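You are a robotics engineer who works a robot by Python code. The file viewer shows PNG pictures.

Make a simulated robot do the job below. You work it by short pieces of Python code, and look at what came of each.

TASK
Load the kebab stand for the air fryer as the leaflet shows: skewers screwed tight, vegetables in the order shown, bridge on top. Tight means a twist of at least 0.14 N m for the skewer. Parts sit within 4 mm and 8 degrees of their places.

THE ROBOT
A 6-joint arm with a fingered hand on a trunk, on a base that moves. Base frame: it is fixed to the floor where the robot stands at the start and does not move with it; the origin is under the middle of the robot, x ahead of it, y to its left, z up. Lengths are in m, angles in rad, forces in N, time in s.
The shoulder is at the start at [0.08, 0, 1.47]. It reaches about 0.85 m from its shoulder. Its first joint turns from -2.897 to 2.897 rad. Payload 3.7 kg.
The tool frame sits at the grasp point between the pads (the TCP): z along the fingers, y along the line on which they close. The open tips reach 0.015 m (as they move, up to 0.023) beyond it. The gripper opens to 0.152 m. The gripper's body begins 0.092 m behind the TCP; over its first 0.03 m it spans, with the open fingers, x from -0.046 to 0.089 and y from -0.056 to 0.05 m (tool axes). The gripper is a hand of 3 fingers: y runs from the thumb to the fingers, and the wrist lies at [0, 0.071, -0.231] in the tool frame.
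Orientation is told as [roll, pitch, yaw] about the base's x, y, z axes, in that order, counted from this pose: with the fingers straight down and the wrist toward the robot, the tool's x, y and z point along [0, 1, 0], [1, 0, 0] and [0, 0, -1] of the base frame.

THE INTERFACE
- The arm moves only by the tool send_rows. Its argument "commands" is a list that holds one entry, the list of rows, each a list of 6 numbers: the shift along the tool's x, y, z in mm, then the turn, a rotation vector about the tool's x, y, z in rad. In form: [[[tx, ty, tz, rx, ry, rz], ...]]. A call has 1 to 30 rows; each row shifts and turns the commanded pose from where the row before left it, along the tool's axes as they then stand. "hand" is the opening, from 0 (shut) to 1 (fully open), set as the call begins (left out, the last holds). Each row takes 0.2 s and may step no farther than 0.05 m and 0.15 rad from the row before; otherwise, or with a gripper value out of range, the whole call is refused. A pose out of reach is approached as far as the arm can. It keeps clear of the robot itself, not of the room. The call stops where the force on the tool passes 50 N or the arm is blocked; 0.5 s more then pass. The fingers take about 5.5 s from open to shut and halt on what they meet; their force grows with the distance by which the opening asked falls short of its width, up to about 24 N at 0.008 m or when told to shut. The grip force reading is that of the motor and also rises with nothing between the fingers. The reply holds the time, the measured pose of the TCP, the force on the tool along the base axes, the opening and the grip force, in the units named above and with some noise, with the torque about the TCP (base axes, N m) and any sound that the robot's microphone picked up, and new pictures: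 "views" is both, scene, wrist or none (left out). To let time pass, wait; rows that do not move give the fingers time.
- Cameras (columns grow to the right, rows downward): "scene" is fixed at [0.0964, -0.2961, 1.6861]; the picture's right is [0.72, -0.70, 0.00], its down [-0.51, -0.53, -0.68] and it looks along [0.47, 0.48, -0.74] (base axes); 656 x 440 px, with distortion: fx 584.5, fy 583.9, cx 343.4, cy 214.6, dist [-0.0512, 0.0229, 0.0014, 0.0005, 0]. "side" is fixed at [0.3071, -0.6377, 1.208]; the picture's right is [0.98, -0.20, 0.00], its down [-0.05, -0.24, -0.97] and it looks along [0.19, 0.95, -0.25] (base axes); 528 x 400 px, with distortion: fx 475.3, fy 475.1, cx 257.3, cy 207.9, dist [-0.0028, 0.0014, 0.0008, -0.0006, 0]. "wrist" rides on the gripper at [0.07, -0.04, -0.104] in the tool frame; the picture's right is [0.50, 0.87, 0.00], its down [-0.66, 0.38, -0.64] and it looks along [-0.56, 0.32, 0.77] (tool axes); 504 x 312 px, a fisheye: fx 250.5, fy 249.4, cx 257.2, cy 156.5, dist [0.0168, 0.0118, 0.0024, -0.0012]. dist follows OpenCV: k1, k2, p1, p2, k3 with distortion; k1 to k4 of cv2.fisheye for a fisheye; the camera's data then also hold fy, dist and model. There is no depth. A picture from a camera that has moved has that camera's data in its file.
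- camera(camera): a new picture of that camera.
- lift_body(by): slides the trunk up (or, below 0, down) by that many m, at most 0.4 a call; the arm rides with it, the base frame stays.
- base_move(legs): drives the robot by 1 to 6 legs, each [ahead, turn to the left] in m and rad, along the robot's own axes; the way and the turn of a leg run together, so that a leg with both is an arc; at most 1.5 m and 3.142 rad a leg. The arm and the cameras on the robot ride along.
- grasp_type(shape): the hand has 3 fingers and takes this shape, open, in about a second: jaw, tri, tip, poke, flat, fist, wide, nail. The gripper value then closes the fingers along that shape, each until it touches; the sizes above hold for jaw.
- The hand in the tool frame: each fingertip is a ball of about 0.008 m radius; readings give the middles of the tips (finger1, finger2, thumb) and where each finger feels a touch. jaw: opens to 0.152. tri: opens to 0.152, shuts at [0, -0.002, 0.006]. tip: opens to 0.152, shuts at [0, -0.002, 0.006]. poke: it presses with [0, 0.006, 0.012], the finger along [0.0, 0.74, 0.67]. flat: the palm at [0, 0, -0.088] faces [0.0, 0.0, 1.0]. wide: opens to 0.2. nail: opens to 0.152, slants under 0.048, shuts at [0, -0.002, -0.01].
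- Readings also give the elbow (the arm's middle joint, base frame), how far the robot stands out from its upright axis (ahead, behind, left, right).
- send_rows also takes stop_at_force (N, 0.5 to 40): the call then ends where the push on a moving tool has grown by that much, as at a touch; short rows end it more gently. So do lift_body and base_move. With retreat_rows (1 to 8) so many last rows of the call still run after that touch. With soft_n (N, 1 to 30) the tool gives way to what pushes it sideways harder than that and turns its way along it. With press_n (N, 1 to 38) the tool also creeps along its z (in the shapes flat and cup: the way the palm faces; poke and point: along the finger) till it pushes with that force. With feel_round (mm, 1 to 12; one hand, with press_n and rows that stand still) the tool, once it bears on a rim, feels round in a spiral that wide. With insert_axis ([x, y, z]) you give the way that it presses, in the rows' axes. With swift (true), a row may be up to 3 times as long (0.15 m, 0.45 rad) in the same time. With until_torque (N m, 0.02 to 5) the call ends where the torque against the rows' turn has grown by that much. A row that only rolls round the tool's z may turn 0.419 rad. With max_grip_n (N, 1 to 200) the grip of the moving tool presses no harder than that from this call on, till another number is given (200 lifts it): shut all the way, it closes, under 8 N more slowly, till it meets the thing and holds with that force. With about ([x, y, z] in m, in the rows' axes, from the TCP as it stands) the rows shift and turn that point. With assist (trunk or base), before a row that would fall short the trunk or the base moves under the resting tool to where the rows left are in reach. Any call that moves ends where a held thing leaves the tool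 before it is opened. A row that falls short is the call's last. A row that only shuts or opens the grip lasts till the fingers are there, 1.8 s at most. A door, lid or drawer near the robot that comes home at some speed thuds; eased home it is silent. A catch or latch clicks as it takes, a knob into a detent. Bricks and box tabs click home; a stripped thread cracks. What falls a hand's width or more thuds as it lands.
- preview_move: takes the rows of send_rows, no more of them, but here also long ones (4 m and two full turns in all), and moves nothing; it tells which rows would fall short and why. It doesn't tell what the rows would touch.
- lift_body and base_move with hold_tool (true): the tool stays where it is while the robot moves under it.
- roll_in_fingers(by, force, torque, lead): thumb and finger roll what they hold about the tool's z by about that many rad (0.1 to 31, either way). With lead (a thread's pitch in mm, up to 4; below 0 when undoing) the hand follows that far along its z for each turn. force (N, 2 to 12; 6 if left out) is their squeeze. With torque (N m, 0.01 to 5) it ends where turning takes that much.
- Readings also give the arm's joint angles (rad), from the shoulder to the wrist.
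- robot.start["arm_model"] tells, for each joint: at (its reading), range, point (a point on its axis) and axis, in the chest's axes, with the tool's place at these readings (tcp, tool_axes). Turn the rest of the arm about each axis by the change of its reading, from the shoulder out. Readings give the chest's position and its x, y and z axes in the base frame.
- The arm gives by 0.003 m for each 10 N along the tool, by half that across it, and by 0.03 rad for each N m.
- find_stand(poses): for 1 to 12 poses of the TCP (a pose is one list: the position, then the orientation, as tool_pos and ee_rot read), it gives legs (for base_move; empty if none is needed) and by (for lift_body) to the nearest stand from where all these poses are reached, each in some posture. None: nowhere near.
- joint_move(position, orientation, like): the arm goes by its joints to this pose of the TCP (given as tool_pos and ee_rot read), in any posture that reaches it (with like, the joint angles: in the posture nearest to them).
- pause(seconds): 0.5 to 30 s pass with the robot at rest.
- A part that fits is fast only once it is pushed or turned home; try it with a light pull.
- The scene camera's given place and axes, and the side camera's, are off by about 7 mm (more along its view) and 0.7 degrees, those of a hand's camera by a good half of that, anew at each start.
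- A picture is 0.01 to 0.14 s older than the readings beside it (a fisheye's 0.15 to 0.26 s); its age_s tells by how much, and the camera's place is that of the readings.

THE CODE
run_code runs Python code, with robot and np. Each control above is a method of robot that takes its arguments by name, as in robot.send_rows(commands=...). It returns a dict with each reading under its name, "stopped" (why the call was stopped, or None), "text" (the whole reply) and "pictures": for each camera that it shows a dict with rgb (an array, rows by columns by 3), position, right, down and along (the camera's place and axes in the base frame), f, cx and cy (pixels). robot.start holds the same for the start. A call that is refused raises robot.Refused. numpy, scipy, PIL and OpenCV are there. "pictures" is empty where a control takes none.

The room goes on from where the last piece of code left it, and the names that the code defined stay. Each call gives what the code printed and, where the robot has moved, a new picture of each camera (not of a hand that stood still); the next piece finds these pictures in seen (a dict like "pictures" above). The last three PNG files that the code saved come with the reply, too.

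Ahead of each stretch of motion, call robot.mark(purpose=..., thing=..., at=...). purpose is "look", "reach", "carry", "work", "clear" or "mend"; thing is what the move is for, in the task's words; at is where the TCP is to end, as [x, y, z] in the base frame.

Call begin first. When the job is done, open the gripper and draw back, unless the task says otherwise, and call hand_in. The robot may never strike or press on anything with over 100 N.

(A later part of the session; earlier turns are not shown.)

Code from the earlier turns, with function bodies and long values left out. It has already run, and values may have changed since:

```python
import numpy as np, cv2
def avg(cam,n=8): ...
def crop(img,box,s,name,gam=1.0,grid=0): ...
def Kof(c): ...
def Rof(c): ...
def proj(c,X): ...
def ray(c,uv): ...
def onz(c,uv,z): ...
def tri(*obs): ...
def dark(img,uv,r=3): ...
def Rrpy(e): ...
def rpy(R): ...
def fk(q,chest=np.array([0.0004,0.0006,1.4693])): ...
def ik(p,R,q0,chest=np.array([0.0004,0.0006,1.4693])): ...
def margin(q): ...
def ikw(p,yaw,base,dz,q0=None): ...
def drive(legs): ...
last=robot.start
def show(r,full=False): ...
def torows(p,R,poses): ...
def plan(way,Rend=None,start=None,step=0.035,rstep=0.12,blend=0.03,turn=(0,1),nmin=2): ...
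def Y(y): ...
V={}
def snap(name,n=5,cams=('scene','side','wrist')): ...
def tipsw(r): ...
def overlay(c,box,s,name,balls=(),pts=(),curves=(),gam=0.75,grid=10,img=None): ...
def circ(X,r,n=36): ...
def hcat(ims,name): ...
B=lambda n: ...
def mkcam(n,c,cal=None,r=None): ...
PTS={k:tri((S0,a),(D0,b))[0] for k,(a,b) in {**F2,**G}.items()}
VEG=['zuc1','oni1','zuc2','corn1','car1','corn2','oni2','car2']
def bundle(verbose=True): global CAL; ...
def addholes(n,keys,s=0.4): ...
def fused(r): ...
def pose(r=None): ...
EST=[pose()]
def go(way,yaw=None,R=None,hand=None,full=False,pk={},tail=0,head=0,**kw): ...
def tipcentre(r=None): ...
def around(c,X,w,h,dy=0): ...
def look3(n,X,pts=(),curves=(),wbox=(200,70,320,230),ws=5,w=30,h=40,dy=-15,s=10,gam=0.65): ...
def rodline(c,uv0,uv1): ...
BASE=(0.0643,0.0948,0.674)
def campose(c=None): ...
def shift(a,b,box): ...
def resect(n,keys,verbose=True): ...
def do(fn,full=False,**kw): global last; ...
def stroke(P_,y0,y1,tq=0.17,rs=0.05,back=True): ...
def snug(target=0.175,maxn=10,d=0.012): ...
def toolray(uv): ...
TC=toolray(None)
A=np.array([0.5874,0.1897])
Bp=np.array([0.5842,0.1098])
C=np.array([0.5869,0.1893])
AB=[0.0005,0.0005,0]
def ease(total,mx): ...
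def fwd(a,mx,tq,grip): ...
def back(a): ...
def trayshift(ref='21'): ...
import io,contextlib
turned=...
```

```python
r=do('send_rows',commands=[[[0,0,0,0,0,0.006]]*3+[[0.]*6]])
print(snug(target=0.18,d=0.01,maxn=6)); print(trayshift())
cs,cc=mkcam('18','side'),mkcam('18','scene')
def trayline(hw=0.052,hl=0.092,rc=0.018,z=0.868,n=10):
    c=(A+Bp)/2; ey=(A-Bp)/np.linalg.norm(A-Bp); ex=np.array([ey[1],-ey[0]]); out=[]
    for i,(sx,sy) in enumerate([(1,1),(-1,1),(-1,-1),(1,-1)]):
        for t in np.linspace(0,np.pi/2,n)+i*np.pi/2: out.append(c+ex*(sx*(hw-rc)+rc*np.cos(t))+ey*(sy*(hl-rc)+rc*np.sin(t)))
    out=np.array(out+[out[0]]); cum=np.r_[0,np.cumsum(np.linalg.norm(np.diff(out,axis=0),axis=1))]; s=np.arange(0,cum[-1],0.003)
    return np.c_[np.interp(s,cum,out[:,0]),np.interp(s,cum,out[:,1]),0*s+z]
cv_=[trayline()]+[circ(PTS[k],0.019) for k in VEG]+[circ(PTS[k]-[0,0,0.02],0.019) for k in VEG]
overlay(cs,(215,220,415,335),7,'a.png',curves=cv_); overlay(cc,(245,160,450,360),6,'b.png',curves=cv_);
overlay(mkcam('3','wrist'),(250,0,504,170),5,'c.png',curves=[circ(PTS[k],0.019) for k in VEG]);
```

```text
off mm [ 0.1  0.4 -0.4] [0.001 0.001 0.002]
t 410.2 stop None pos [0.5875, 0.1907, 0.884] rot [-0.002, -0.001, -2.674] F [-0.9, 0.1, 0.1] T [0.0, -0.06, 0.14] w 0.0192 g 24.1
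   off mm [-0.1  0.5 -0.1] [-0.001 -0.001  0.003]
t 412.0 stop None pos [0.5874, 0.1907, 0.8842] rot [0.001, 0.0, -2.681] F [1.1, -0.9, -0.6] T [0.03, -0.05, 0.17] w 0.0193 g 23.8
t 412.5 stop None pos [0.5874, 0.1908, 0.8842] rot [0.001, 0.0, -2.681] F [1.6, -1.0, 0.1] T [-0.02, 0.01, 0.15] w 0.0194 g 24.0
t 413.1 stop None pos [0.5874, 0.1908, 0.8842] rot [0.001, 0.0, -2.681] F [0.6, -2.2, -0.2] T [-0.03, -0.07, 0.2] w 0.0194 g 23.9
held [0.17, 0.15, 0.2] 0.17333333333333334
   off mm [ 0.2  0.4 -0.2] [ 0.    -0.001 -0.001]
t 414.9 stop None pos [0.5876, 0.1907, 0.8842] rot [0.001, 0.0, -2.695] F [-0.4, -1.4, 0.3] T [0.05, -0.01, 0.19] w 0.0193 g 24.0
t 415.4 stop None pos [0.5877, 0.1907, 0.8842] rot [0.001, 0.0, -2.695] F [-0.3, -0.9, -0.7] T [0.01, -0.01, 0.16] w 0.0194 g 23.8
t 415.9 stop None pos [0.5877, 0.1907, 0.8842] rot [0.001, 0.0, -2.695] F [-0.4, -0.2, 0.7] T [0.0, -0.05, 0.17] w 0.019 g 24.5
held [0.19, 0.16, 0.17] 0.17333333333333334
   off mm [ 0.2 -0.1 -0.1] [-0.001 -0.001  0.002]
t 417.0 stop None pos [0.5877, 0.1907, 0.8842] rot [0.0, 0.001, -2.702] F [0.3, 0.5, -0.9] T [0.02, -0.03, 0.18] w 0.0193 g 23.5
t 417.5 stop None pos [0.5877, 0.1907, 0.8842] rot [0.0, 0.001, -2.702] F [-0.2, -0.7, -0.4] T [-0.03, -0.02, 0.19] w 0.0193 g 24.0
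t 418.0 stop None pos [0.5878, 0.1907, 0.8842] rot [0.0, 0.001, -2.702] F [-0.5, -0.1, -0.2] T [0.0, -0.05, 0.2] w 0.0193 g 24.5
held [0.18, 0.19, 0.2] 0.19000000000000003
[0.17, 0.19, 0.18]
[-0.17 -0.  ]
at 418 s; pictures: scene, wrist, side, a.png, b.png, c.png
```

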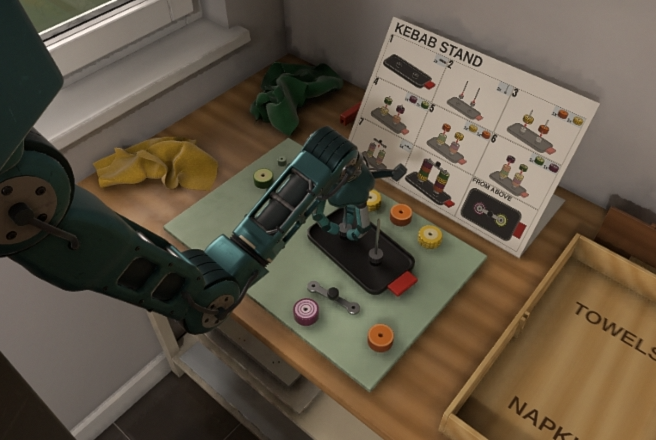

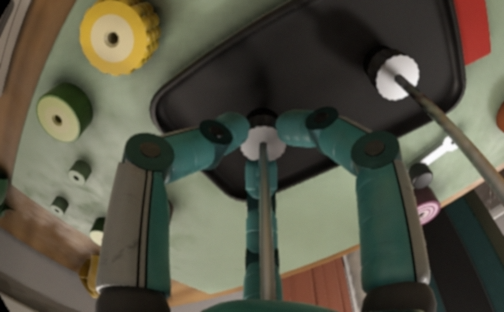

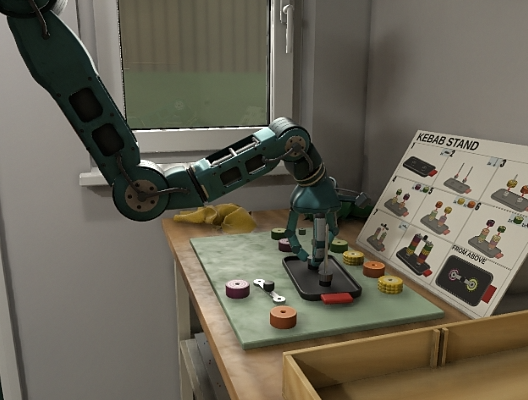

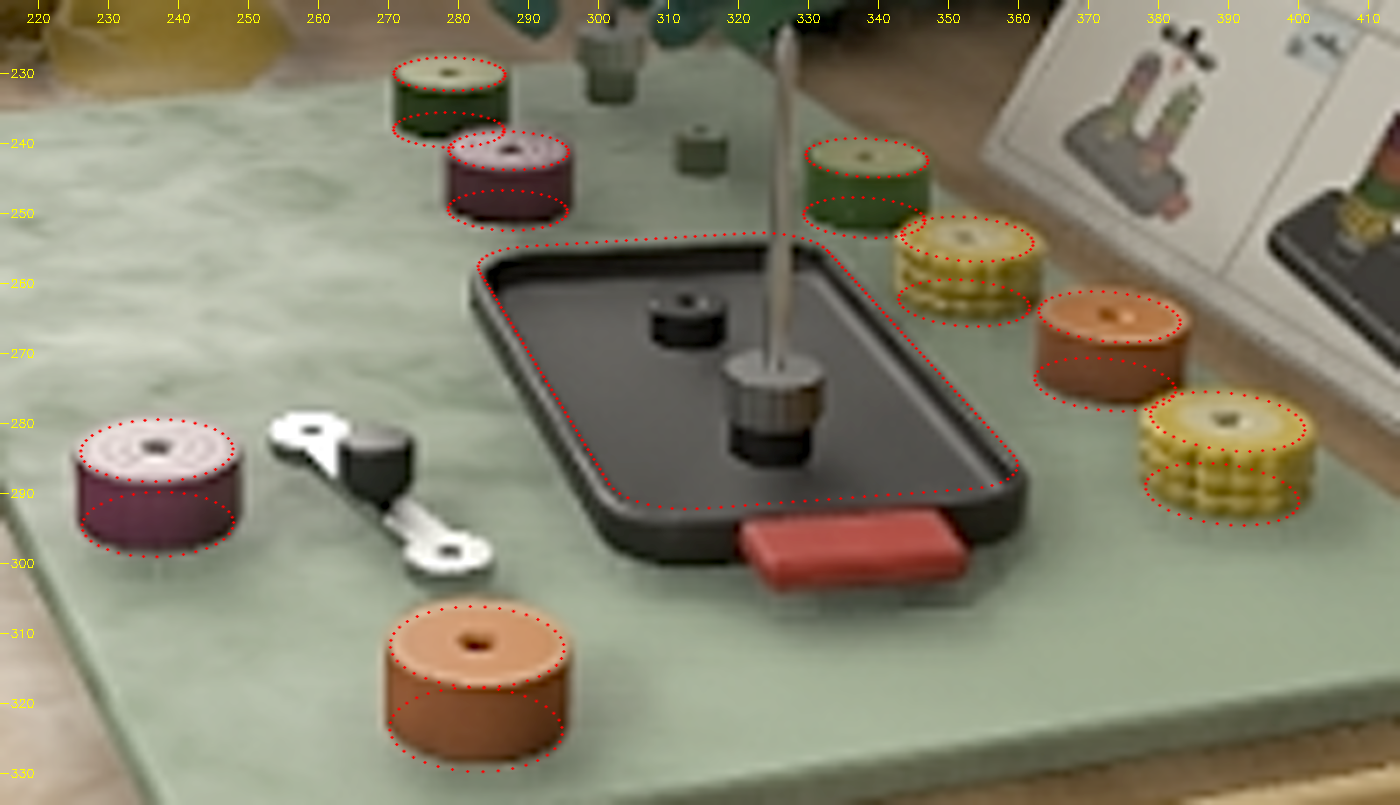

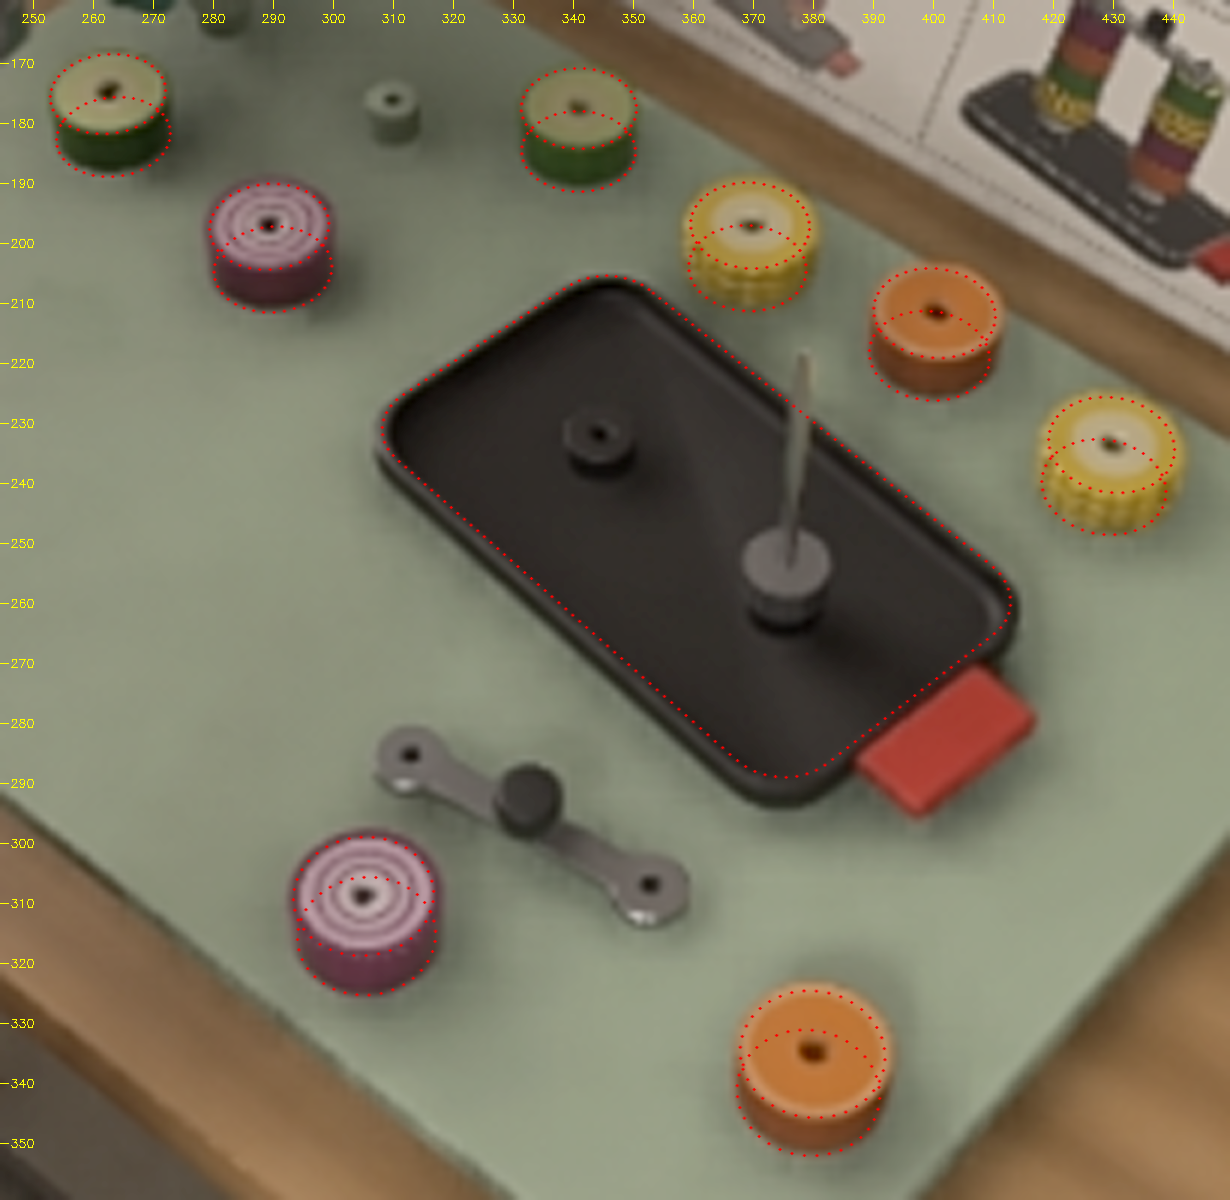

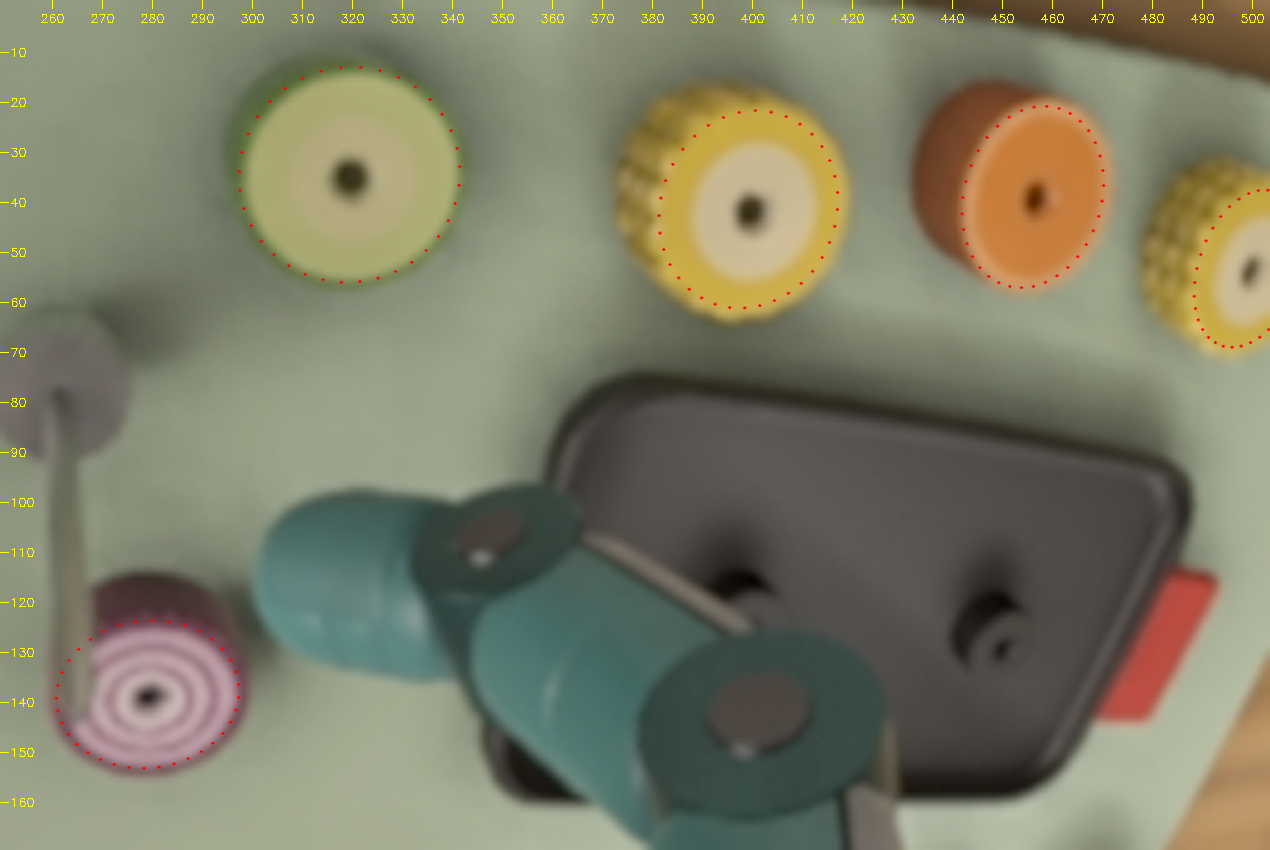

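```python
def fingerpts(P_,yaw,opening):
    r=opening/2+0.009; prof=np.array([[r,-0.006],[r+0.016,0.009],[r+0.026,0.043],[0.04,0.092]]); out=[]
    for ang in (180,60,-60):
        a=np.radians(ang)+yaw
        for i in range(3):
            for t in np.linspace(0,1,6):
                q=prof[i]*(1-t)+prof[i+1]*t; out.append([P_[0]+q[0]*np.cos(a),P_[1]+q[0]*np.sin(a),P_[2]+q[1]])
    return np.array(out)
def dcyl(F_,c,r,top):
    dr=np.linalg.norm(F_[:,:2]-np.array(c[:2]),axis=1)-r; dz=F_[:,2]-top
    return np.where((dr>0)|(dz>0),np.hypot(np.maximum(dr,0),np.maximum(dz,0)),np.maximum(dr,dz)).min()-0.009
left=list(VEG)
def clearance(P_,yaw,opening,others,bridge=True):
    F_=fingerpts(P_,yaw,opening); d={k:dcyl(F_,PTS[k],0.021,0.870) for k in others}
    d['tray']=min(dcyl(F_,t,0.001,0.867) for t in trayline()[::2])
    d['A']=dcyl(F_,A,0.021,0.972); d['B']=dcyl(F_,Bp,0.021,0.972)
    d['h1']=dcyl(F_,PTS['col1'],0.009,0.865); d['h2']=dcyl(F_,PTS['col2'],0.009,0.865)
    if bridge:
        d['br']=min(dcyl(F_,PTS['brA'],0.011,0.859),dcyl(F_,PTS['brB'],0.011,0.859),dcyl(F_,(PTS['brA']+PTS['brB'])/2,0.01,0.873))
    k=min(d,key=d.get); return d[k],k
for k in ['car1','corn1','zuc2','oni1','corn2','car2','oni2','zuc1']:
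    left.remove(k); print(k)
    for y_ in (-1.9,-2.0,-2.1,-2.2,-2.3,-2.4,-2.5,-2.6,-2.75):
        P_=[PTS[k][0],PTS[k][1],0.8695]; q,e=ikw(P_,y_,BASE,-0.1194); c,w=clearance(P_,y_,0.053,left)
        print('    %.2f clear %.1f %s | q4 %.2f q6 %.2f q7 %.2f e %.1f'%(y_,c*1000,w,q[3],q[5],q[6],e*1000))
```

```text
car1
    -1.90 clear 4.8 tray | q4 0.44 q6 -1.29 q7 1.62 e 0.0
    -2.00 clear 4.2 tray | q4 0.59 q6 -1.29 q7 1.76 e 0.0
    -2.10 clear 3.8 tray | q4 0.69 q6 -1.26 q7 1.88 e 0.0
    -2.20 clear 3.7 tray | q4 0.77 q6 -1.23 q7 1.99 e 0.0
    -2.30 clear 3.5 corn2 | q4 0.83 q6 -1.20 q7 2.11 e 0.0
    -2.40 clear 0.6 corn2 | q4 0.88 q6 -1.16 q7 2.22 e 0.0
    -2.50 clear -1.3 corn2 | q4 0.93 q6 -1.13 q7 2.34 e 0.0
    -2.60 clear -2.1 corn2 | q4 0.97 q6 -1.10 q7 2.46 e 0.0
    -2.75 clear -1.7 corn2 | q4 1.01 q6 -1.05 q7 2.64 e 0.0
corn1
    -1.90 clear -6.4 tray | q4 0.74 q6 -1.34 q7 1.82 e 0.0
    -2.00 clear -5.9 tray | q4 0.81 q6 -1.30 q7 1.93 e 0.0
    -2.10 clear -6.5 tray | q4 0.87 q6 -1.27 q7 2.04 e 0.0
    -2.20 clear -6.5 tray | q4 0.93 q6 -1.23 q7 2.15 e 0.0
    -2.30 clear -6.3 tray | q4 0.97 q6 -1.19 q7 2.26 e 0.0
    -2.40 clear -5.1 tray | q4 1.01 q6 -1.15 q7 2.38 e 0.0
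    -2.50 clear -2.5 tray | q4 1.05 q6 -1.12 q7 2.49 e 0.0
    -2.60 clear 0.5 tray | q4 1.07 q6 -1.09 q7 2.62 e 0.0
    -2.75 clear 6.3 tray | q4 1.10 q6 -1.06 q7 2.80 e 0.0
zuc2
    -1.90 clear 33.7 h2 | q4 0.68 q6 -1.23 q7 1.92 e 0.0
    -2.00 clear 34.1 h2 | q4 0.76 q6 -1.20 q7 2.04 e 0.0
    -2.10 clear 30.6 h2 | q4 0.82 q6 -1.16 q7 2.15 e 0.0
    -2.20 clear 26.7 h2 | q4 0.87 q6 -1.13 q7 2.27 e 0.0
    -2.30 clear 22.6 h2 | q4 0.91 q6 -1.10 q7 2.39 e 0.0
    -2.40 clear 18.6 h2 | q4 0.95 q6 -1.07 q7 2.51 e 0.0
    -2.50 clear 14.4 h2 | q4 0.98 q6 -1.04 q7 2.64 e 0.0
    -2.60 clear 10.4 h2 | q4 1.00 q6 -1.02 q7 2.77 e 0.0
    -2.75 clear 5.5 h2 | q4 1.02 q6 -1.00 q7 2.97 e 0.0
oni1
    -1.90 clear 9.6 zuc1 | q4 1.43 q6 -1.46 q7 2.22 e 0.0
    -2.00 clear 13.1 zuc1 | q4 1.46 q6 -1.41 q7 2.31 e 0.0
    -2.10 clear 17.2 zuc1 | q4 1.49 q6 -1.37 q7 2.41 e 0.0
    -2.20 clear 21.7 zuc1 | q4 1.51 q6 -1.33 q7 2.52 e 0.0
    -2.30 clear 25.6 tray | q4 1.53 q6 -1.30 q7 2.62 e 0.0
    -2.40 clear 21.7 h2 | q4 1.55 q6 -1.27 q7 2.73 e 0.0
    -2.50 clear 17.6 h2 | q4 1.56 q6 -1.25 q7 2.84 e 0.0
    -2.60 clear 14.1 h2 | q4 1.56 q6 -1.24 q7 2.96 e 0.0
    -2.75 clear 10.5 h2 | q4 1.56 q6 -1.22 q7 3.00 e 28.0
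corn2
    -1.90 clear 6.1 tray | q4 0.24 q6 -1.28 q7 1.45 e 5.7
    -2.00 clear 5.0 tray | q4 0.24 q6 -1.23 q7 1.52 e 0.6
    -2.10 clear 4.6 tray | q4 0.51 q6 -1.27 q7 1.71 e 0.0
    -2.20 clear 4.7 tray | q4 0.63 q6 -1.26 q7 1.83 e 0.0
    -2.30 clear 5.1 tray | q4 0.72 q6 -1.23 q7 1.95 e 0.0
    -2.40 clear 5.9 tray | q4 0.79 q6 -1.20 q7 2.07 e 0.0
    -2.50 clear 6.9 tray | q4 0.85 q6 -1.16 q7 2.18 e 0.0
    -2.60 clear 8.3 tray | q4 0.90 q6 -1.13 q7 2.30 e 0.0
    -2.75 clear 11.4 tray | q4 0.96 q6 -1.08 q7 2.48 e 0.0
car2
    -1.90 clear 13.7 br | q4 1.65 q6 -2.01 q7 1.64 e 3.2
    -2.00 clear 15.6 br | q4 1.68 q6 -1.97 q7 1.72 e 0.0
    -2.10 clear 18.3 br | q4 1.71 q6 -1.91 q7 1.80 e 0.0
    -2.20 clear 21.5 br | q4 1.74 q6 -1.86 q7 1.88 e 0.0
    -2.30 clear 25.1 br | q4 1.77 q6 -1.80 q7 1.96 e 0.0
    -2.40 clear 29.0 br | q4 1.80 q6 -1.75 q7 2.04 e 0.0
    -2.50 clear 31.2 tray | q4 1.82 q6 -1.69 q7 2.12 e 0.0
    -2.60 clear 33.2 tray | q4 1.85 q6 -1.64 q7 2.20 e 0.0
    -2.75 clear 37.7 tray | q4 1.88 q6 -1.57 q7 2.33 e 0.0
oni2
    -1.90 clear 15.2 br | q4 2.03 q6 -1.94 q7 1.89 e 0.0
    -2.00 clear 11.7 br | q4 2.05 q6 -1.88 q7 1.97 e 0.0
    -2.10 clear 8.4 br | q4 2.08 q6 -1.82 q7 2.04 e 0.0
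    -2.20 clear 5.5 br | q4 2.10 q6 -1.76 q7 2.11 e 0.0
    -2.30 clear 3.2 br | q4 2.12 q6 -1.70 q7 2.19 e 0.0
    -2.40 clear 1.6 br | q4 2.14 q6 -1.65 q7 2.27 e 0.0
    -2.50 clear 0.8 br | q4 2.15 q6 -1.59 q7 2.36 e 0.0
    -2.60 clear 0.9 br | q4 2.17 q6 -1.54 q7 2.45 e 0.0
    -2.75 clear 2.6 br | q4 2.19 q6 -1.47 q7 2.60 e 0.0
zuc1
    -1.90 clear 28.2 h2 | q4 1.27 q6 -1.31 q7 2.33 e 0.0
    -2.00 clear 29.7 h2 | q4 1.30 q6 -1.27 q7 2.43 e 0.0
    -2.10 clear 28.1 h1 | q4 1.32 q6 -1.24 q7 2.54 e 0.0
    -2.20 clear 24.0 h1 | q4 1.34 q6 -1.21 q7 2.65 e 0.0
    -2.30 clear 19.8 h1 | q4 1.36 q6 -1.18 q7 2.77 e 0.0
    -2.40 clear 15.6 h1 | q4 1.37 q6 -1.17 q7 2.89 e 0.0
    -2.50 clear 11.7 h1 | q4 1.37 q6 -1.16 q7 3.00 e 1.3
    -2.60 clear 8.2 h1 | q4 1.37 q6 -1.14 q7 3.00 e 26.7
    -2.75 clear 4.5 h1 | q4 1.35 q6 -1.11 q7 3.00 e 64.7
at 418 s; pictures: none, as the robot has not moved
```

```python
ZT=0.8698; ZG=0.8695; ZUP=1.018
def checked(way,yaw,pk,**kw):
    t=robot.preview_move(commands=[plan(way,Y(yaw),start=EST[0],**pk)])['text']
    assert 'every row' in t,t
    r=go(way,yaw=yaw,pk=pk,**kw); assert r['stopped'] is None,r['text']; return r
NAME={'car':'carrot slice','corn':'corn slice','zuc':'courgette slice','oni':'onion slice'}
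cnt=[30]
def newsnap(n=3):
    cnt[0]+=1; k=str(cnt[0]); snap(k,n); return k
def approach(k,yaw,hand):
    p=EST[0][0].copy(); X=PTS[k]+[0.0002,-0.0003,0]
    robot.mark(purpose='reach',thing=NAME[k[:-1]],at=[float(X[0]),float(X[1]),ZG])
    checked([[p[0],p[1],ZUP],[X[0],X[1],ZUP],[X[0],X[1],0.893]],yaw,dict(step=0.035,blend=0.03,turn=(0.2,0.8)),hand=hand,tail=1)
    n=newsnap(); c=mkcam(n,'wrist'); uv=proj(c,PTS[k])[0]; u=dark(c['rgb'],uv,9)
    pm,Rm=pose(); t=onz(TC,u,pm[2]-ZT+0.001); d=Rm@(t-[0.0005,0.0005,0])
    print('hole px',u,'pred',uv,'in tool',t,'world offset',d)
    return n,d
robot.mark(purpose='clear',thing='second skewer',at=[A[0],A[1],0.96])
do('send_rows',commands=[[[0.]*6]],hand=0.24)
n,d=approach('car1',-2.15,0.335)
look3(n,PTS['car1'],curves=[circ(PTS['car1'],0.02)],pts=[PTS['car1']],wbox=(170,70,350,230),ws=4)
```

```text
off mm [-0.5  0.5  0.2] [ 0.001 -0.001 -0.003]
t 420.0 stop None pos [0.5872, 0.191, 0.8842] rot [0.0, 0.003, -2.706] F [-0.4, 0.3, 0.3] T [0.0, 0.02, -0.04] w 0.0373 g 0.0
   off mm [-0.5 -1.7  0.8] [ 0.002  0.002 -0.005]
t 423.0 stop None pos [0.6962, 0.1495, 0.8939] rot [-0.003, 0.0, -2.155] F [-0.2, -0.4, -0.4] T [0.01, 0.01, -0.01] w 0.0512 g 0.1
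hole px [258.5115 124.6391] pred [256.7636 124.1754] in tool [-0.0012 -0.0004  0.025 ] world offset [-0.001   0.0017 -0.025 ]
at 423 s; pictures: scene, wrist, side, t.png
```

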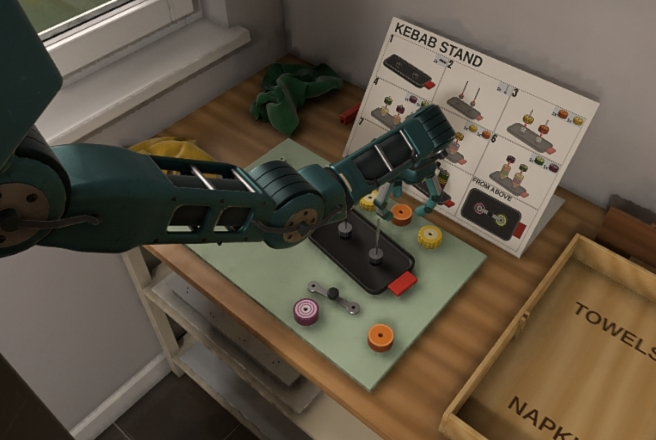

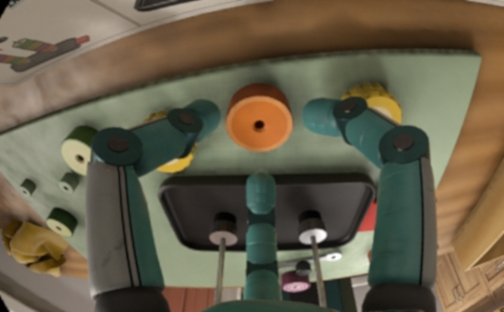

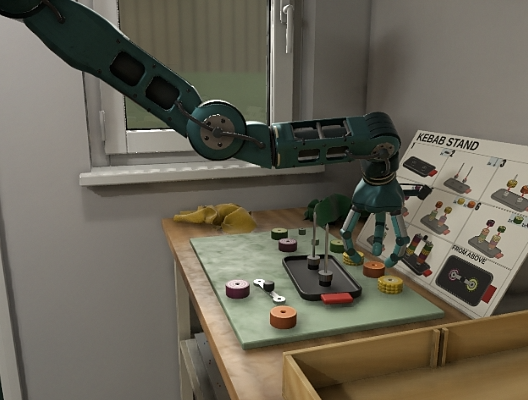

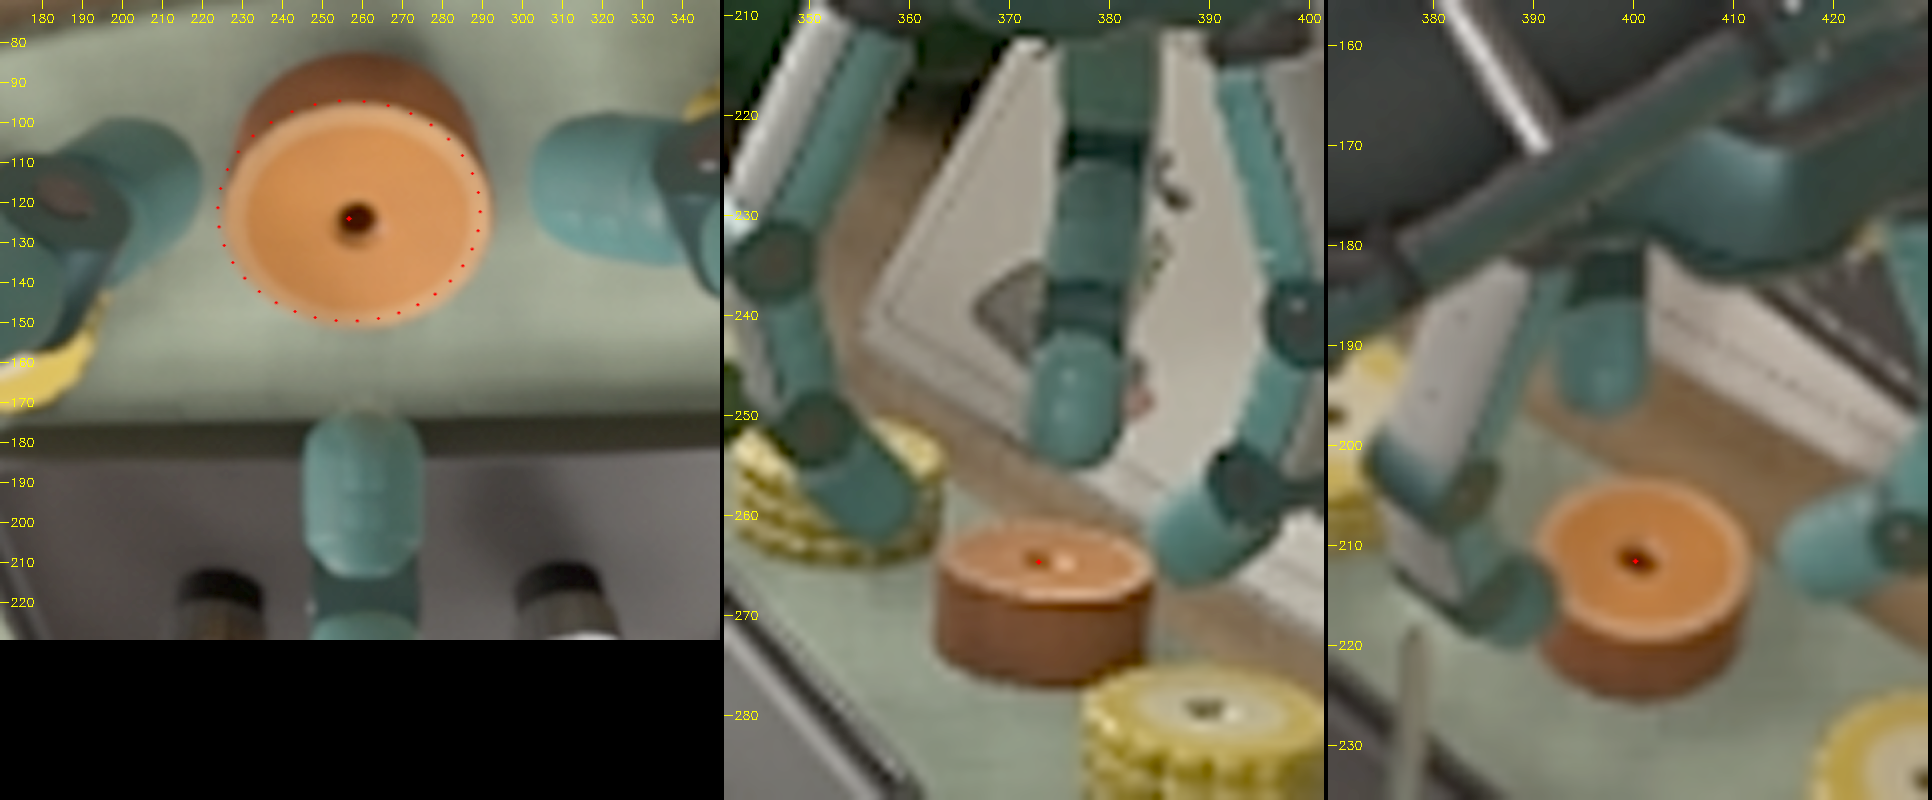

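```python
def grab(k,d,yaw,grip=12):
    X=0.5*(pose()[0]+d)+0.5*(PTS[k]+[0.0002,-0.0003,0])
    r=go([[X[0],X[1],0.884],[X[0],X[1],ZG]],yaw=yaw,pk=dict(step=0.005,blend=0.004),stop_at_force=5)
    assert r['stopped'] is None,r['text']
    r=do('send_rows',commands=[[[0.]*6]*4],hand=0.0,max_grip_n=grip); print(tipcentre(),r.get('touch'))
    assert 0.033<r['grip_width']<0.046 and abs(r['tool_pos'][2]-ZG)<0.003,r['text']
def carry(k,S,yaw,zend,zh=0.9965):
    robot.mark(purpose='carry',thing=NAME[k[:-1]],at=[float(S[0]),float(S[1]),zend])
    p=EST[0][0].copy(); off=Y(yaw)@np.r_[tipcentre()[0]-[0.0002,0.0004],0]; T_=S-off[:2]
    checked([[p[0],p[1],ZUP],[T_[0],T_[1],ZUP],[T_[0],T_[1],zh]],yaw,dict(step=0.03,blend=[0.035,0.015],turn=(0.25,0.9)),tail=2)
    return hover(S)
def hover(S):
    n=newsnap(4); pm,Rm=pose(); c=mkcam(n,'wrist'); u=dark(c['rgb'],(261,147),10); t=onz(TC,u,0.0008); print('hole px',u,'tool',t,'world',pm+Rm@t,'skewer',S)
    look3(n,[S[0],S[1],0.975],pts=[[S[0],S[1],z] for z in(0.881,0.972,pm[2]+0.0003)],wbox=(200,50,320,200),ws=5,dy=0,h=28,w=22,s=13)
    return n
grab('car1',d,-2.15)
n=carry('car1',Bp,-2.3,0.899)
```

```text
off mm [0.  0.  0.4] [ 0.003  0.003 -0.007]
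t 424.8 stop None pos [0.6965, 0.1515, 0.8697] rot [-0.005, 0.0, -2.157] F [0.0, 0.5, 0.0] T [-0.02, -0.03, -0.01] w 0.0512 g 0.0
   off mm [-0.1  0.   0.1] [ 0.002  0.002 -0.004]
t 426.6 stop None pos [0.6964, 0.1515, 0.8697] rot [-0.005, 0.0, -2.157] F [-0.3, -0.6, -0.7] T [-0.01, 0.02, 0.03] w 0.0356 g 7.9
(array([0.0024, 0.0004]), np.float64(0.025745820655312206), np.float64(0.005466666666666667)) [[0.02, 0.0099, 0.0052], [-0.0148, 0.009, 0.0058], [0.0013, -0.0185, 0.0056]]
   off mm [-2.3  0.2  0.3] [-0.002  0.     0.001]
t 429.9 stop None pos [0.5803, 0.1117, 0.997] rot [0.001, -0.001, -2.3] F [-0.1, -0.5, -0.7] T [-0.01, -0.02, 0.03] w 0.0358 g 8.1
hole px [263.2823 147.6869] tool [0.0006 0.0012 0.0008] world [0.58   0.1101 0.996 ] skewer [0.5842 0.1098]
at 430 s; pictures: scene, wrist, side, t.png
```

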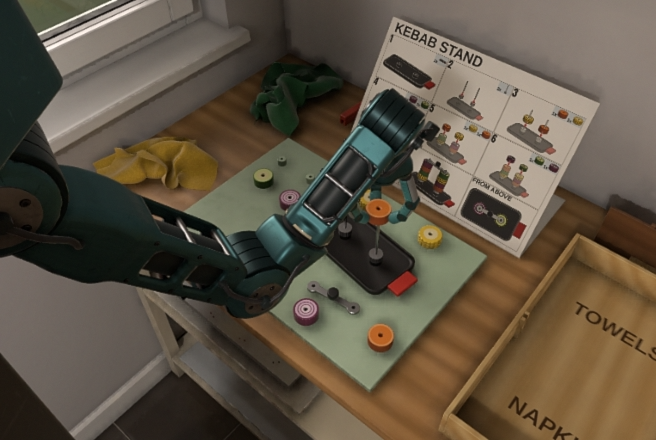

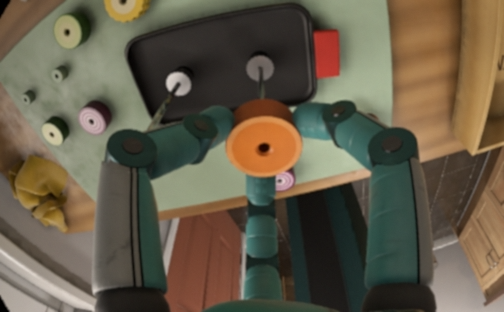

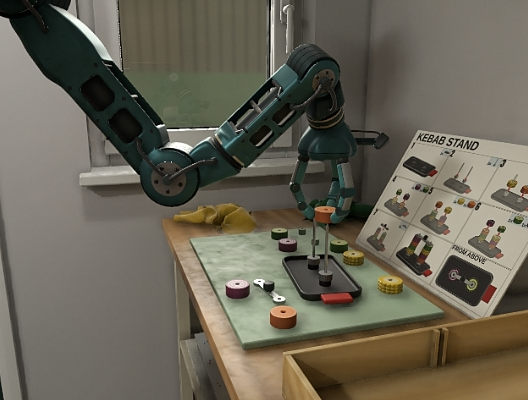

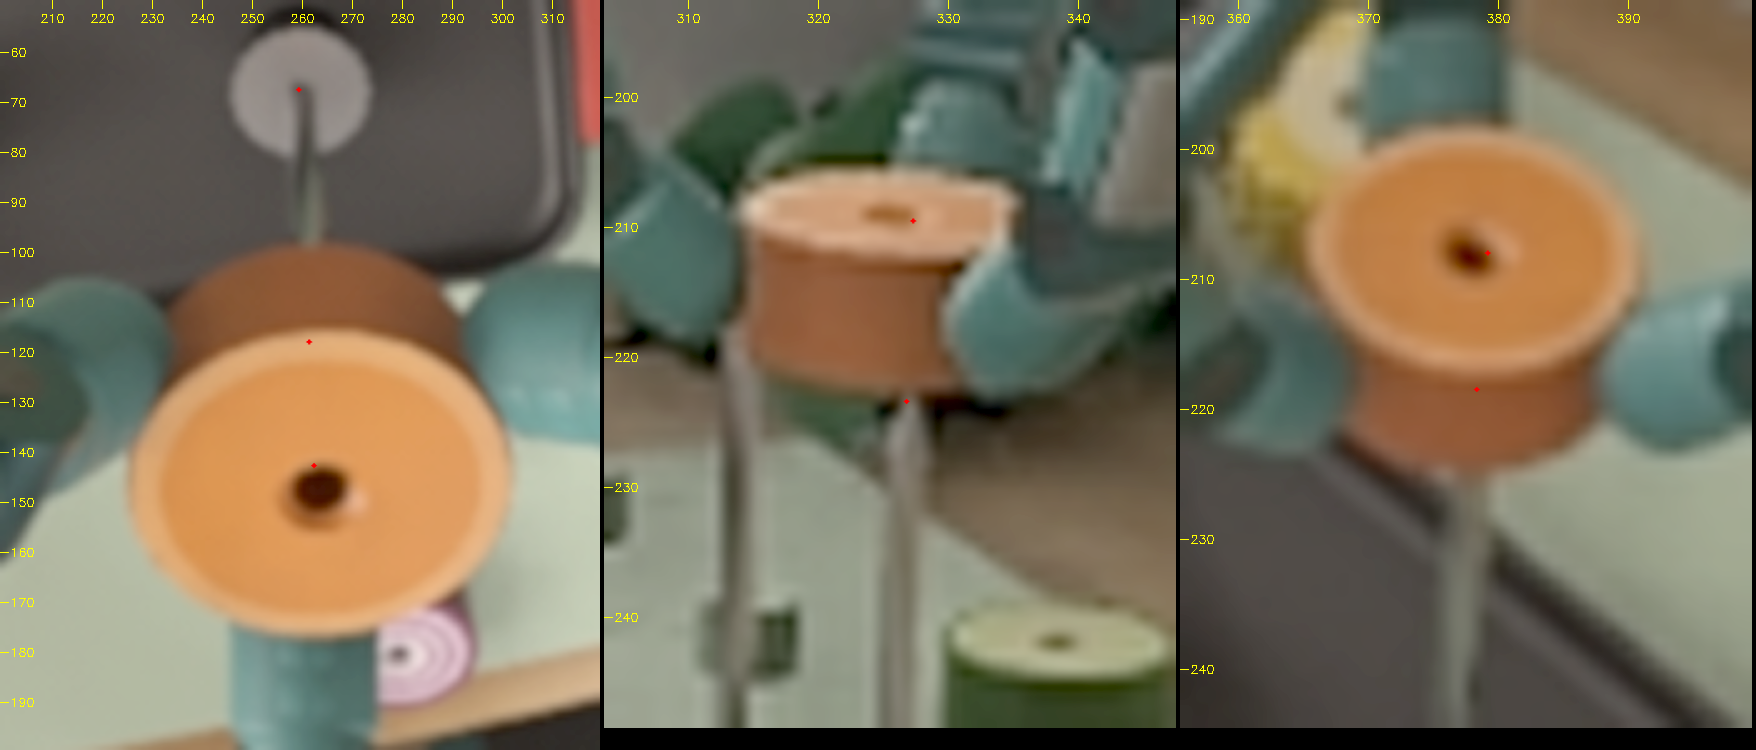

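```python
cw,cs,cc=[mkcam(n,c) for c in('wrist','side','scene')]
X,e=tri((cw,(263.7,148.5)),(cs,(324.7,208.8)),(cc,(378.2,207.7))); print(X,e); X2,e=tri((cs,(324.7,208.8)),(cc,(378.2,207.7))); print(X2,e)
dd=Bp-0.5*(X+X2)[:2]; print(dd,EST[0][0])
p=EST[0][0].copy()
go([[p[0]+dd[0]*0.85,p[1]+dd[1]*0.85,0.9925]],yaw=-2.3,pk=dict(step=0.003),tail=1)
n=hover(Bp)
```

```text
[0.5809 0.11   0.9987] [array([-0.41,  0.95]), array([ 0.79, -0.16]), array([-0.47,  0.54])]
[0.5806 0.1099 0.9991] [array([ 0.62, -0.35]), array([-0.56,  0.53])]
[ 0.0035 -0.0001] [0.5818 0.1113 0.9966]
   off mm [-1.   0.5 -0.2] [-0.003 -0.     0.003]
t 431.0 stop None pos [0.5836, 0.112, 0.9923] rot [0.003, -0.001, -2.298] F [0.1, -0.9, 0.5] T [0.01, 0.02, 0.0] w 0.0364 g 8.6
hole px [263.0016 147.9311] tool [0.0004 0.0012 0.0008] world [0.5832 0.1105 0.9915] skewer [0.5842 0.1098]
at 431 s; pictures: scene, wrist, side, t.png
```

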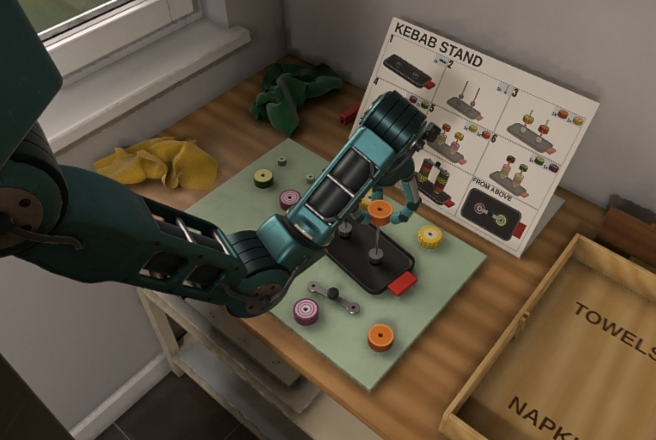

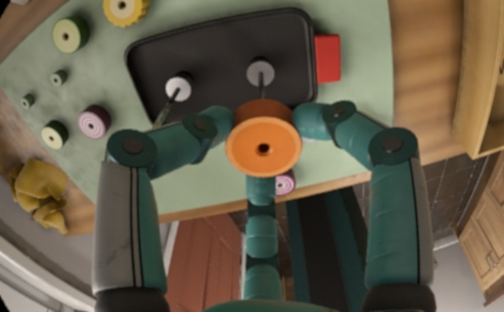

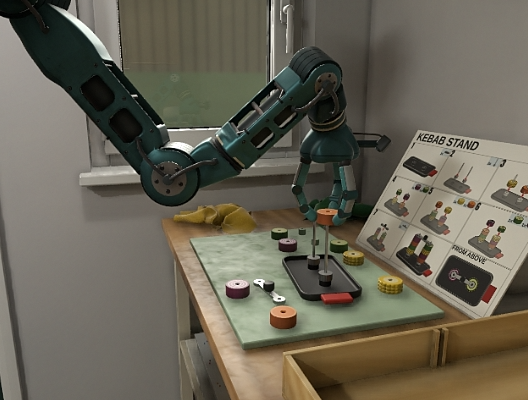

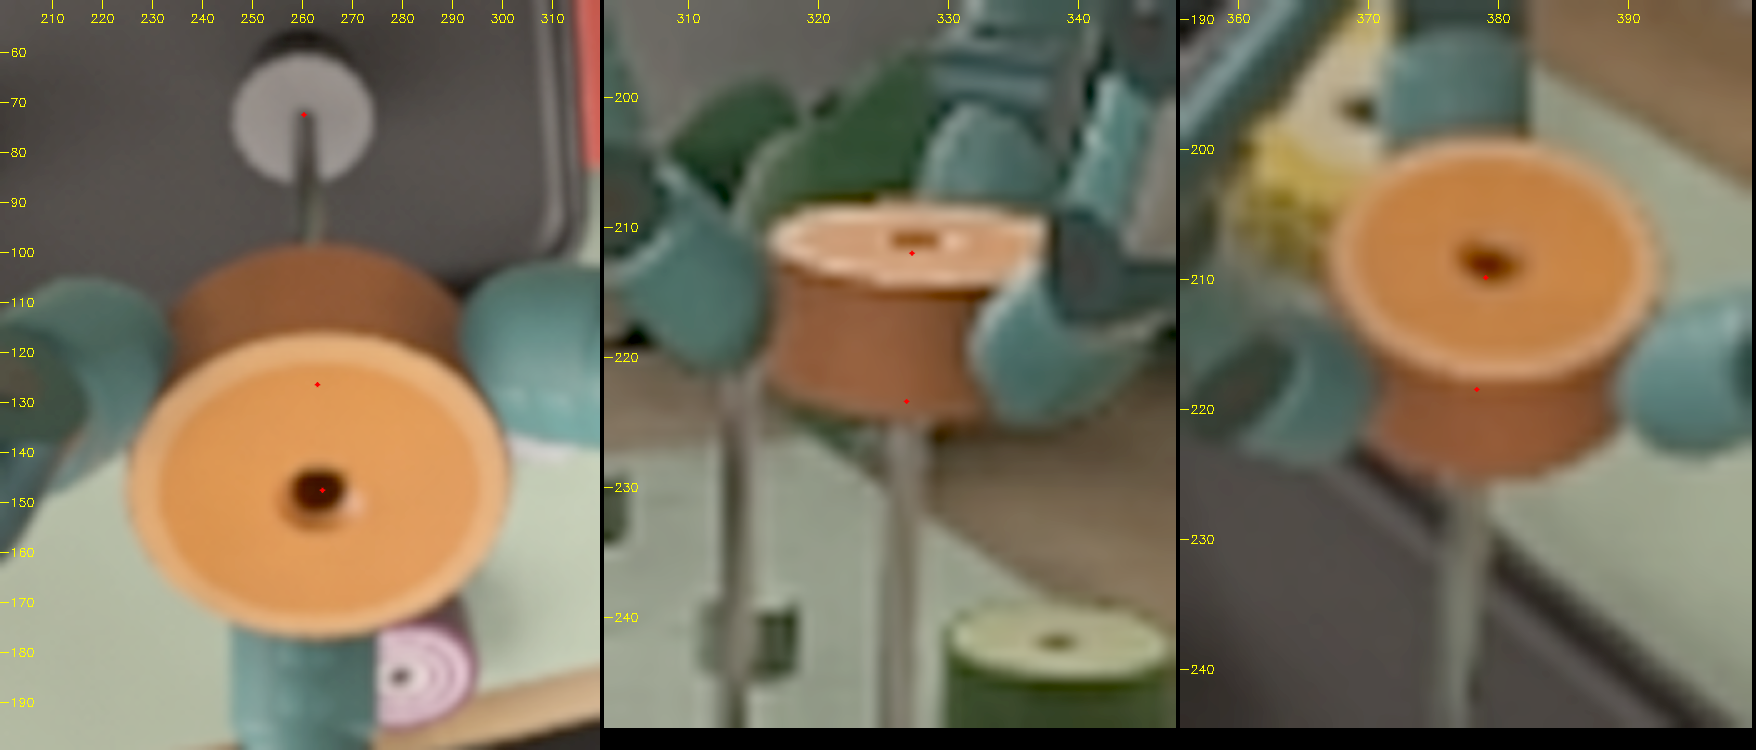

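```python
p=EST[0][0].copy()
r=go([[p[0],p[1],0.965]],yaw=-2.3,pk=dict(step=0.003),stop_at_force=5,full=True)
n=hover(Bp)
```

```text
off mm [-0.3 -0.2 -0.3] [-0.002 -0.     0.001]
clock: 433.9
tool_pos: [0.5841, 0.1112, 0.9646]
ee_rot: [0.001, -0.001, -2.3]
wrist_force: [-1.2, -0.4, 1.5]
ft_torque: [0.01, 0.0, -0.02]
grip_width: 0.0355
grasp_force: 9.2
shape: tip
fingertips: [[0.0241, 0.0142, 0.0057], [-0.0208, 0.0116, 0.005], [-0.0005, -0.0252, 0.0057]]
touch: [[0.0195, 0.0101, 0.0063], [-0.0164, 0.0104, 0.0053], [0.0009, -0.0181, 0.0061]]
joint angles: [0.878, 0.485, 0.0, 1.737, 0.604, -1.782, 2.358]
elbow: [0.3129, 0.1084, 1.0637]
joints allow a turn about the tool's z of: [0.698, -0.524]
trunk travel left (down, up): [-0.71, 0.13]
robot x, y, heading: [0.0647, 0.0929, 0.675]
stands out: [0.491, 0.268, 0.304, 0.399]
chest position: [0.0635, 0.094, 1.3503]
chest axes: [[0.7812, 0.6242, 0.0003], [-0.6242, 0.7812, -0.0001], [-0.0003, -0.0001, 1.0]]
hole px [263.081  147.9766] tool [0.0004 0.0012 0.0008] world [0.5836 0.11   0.9639] skewer [0.5842 0.1098]
at 434 s; pictures: scene, wrist, side, t.png
```

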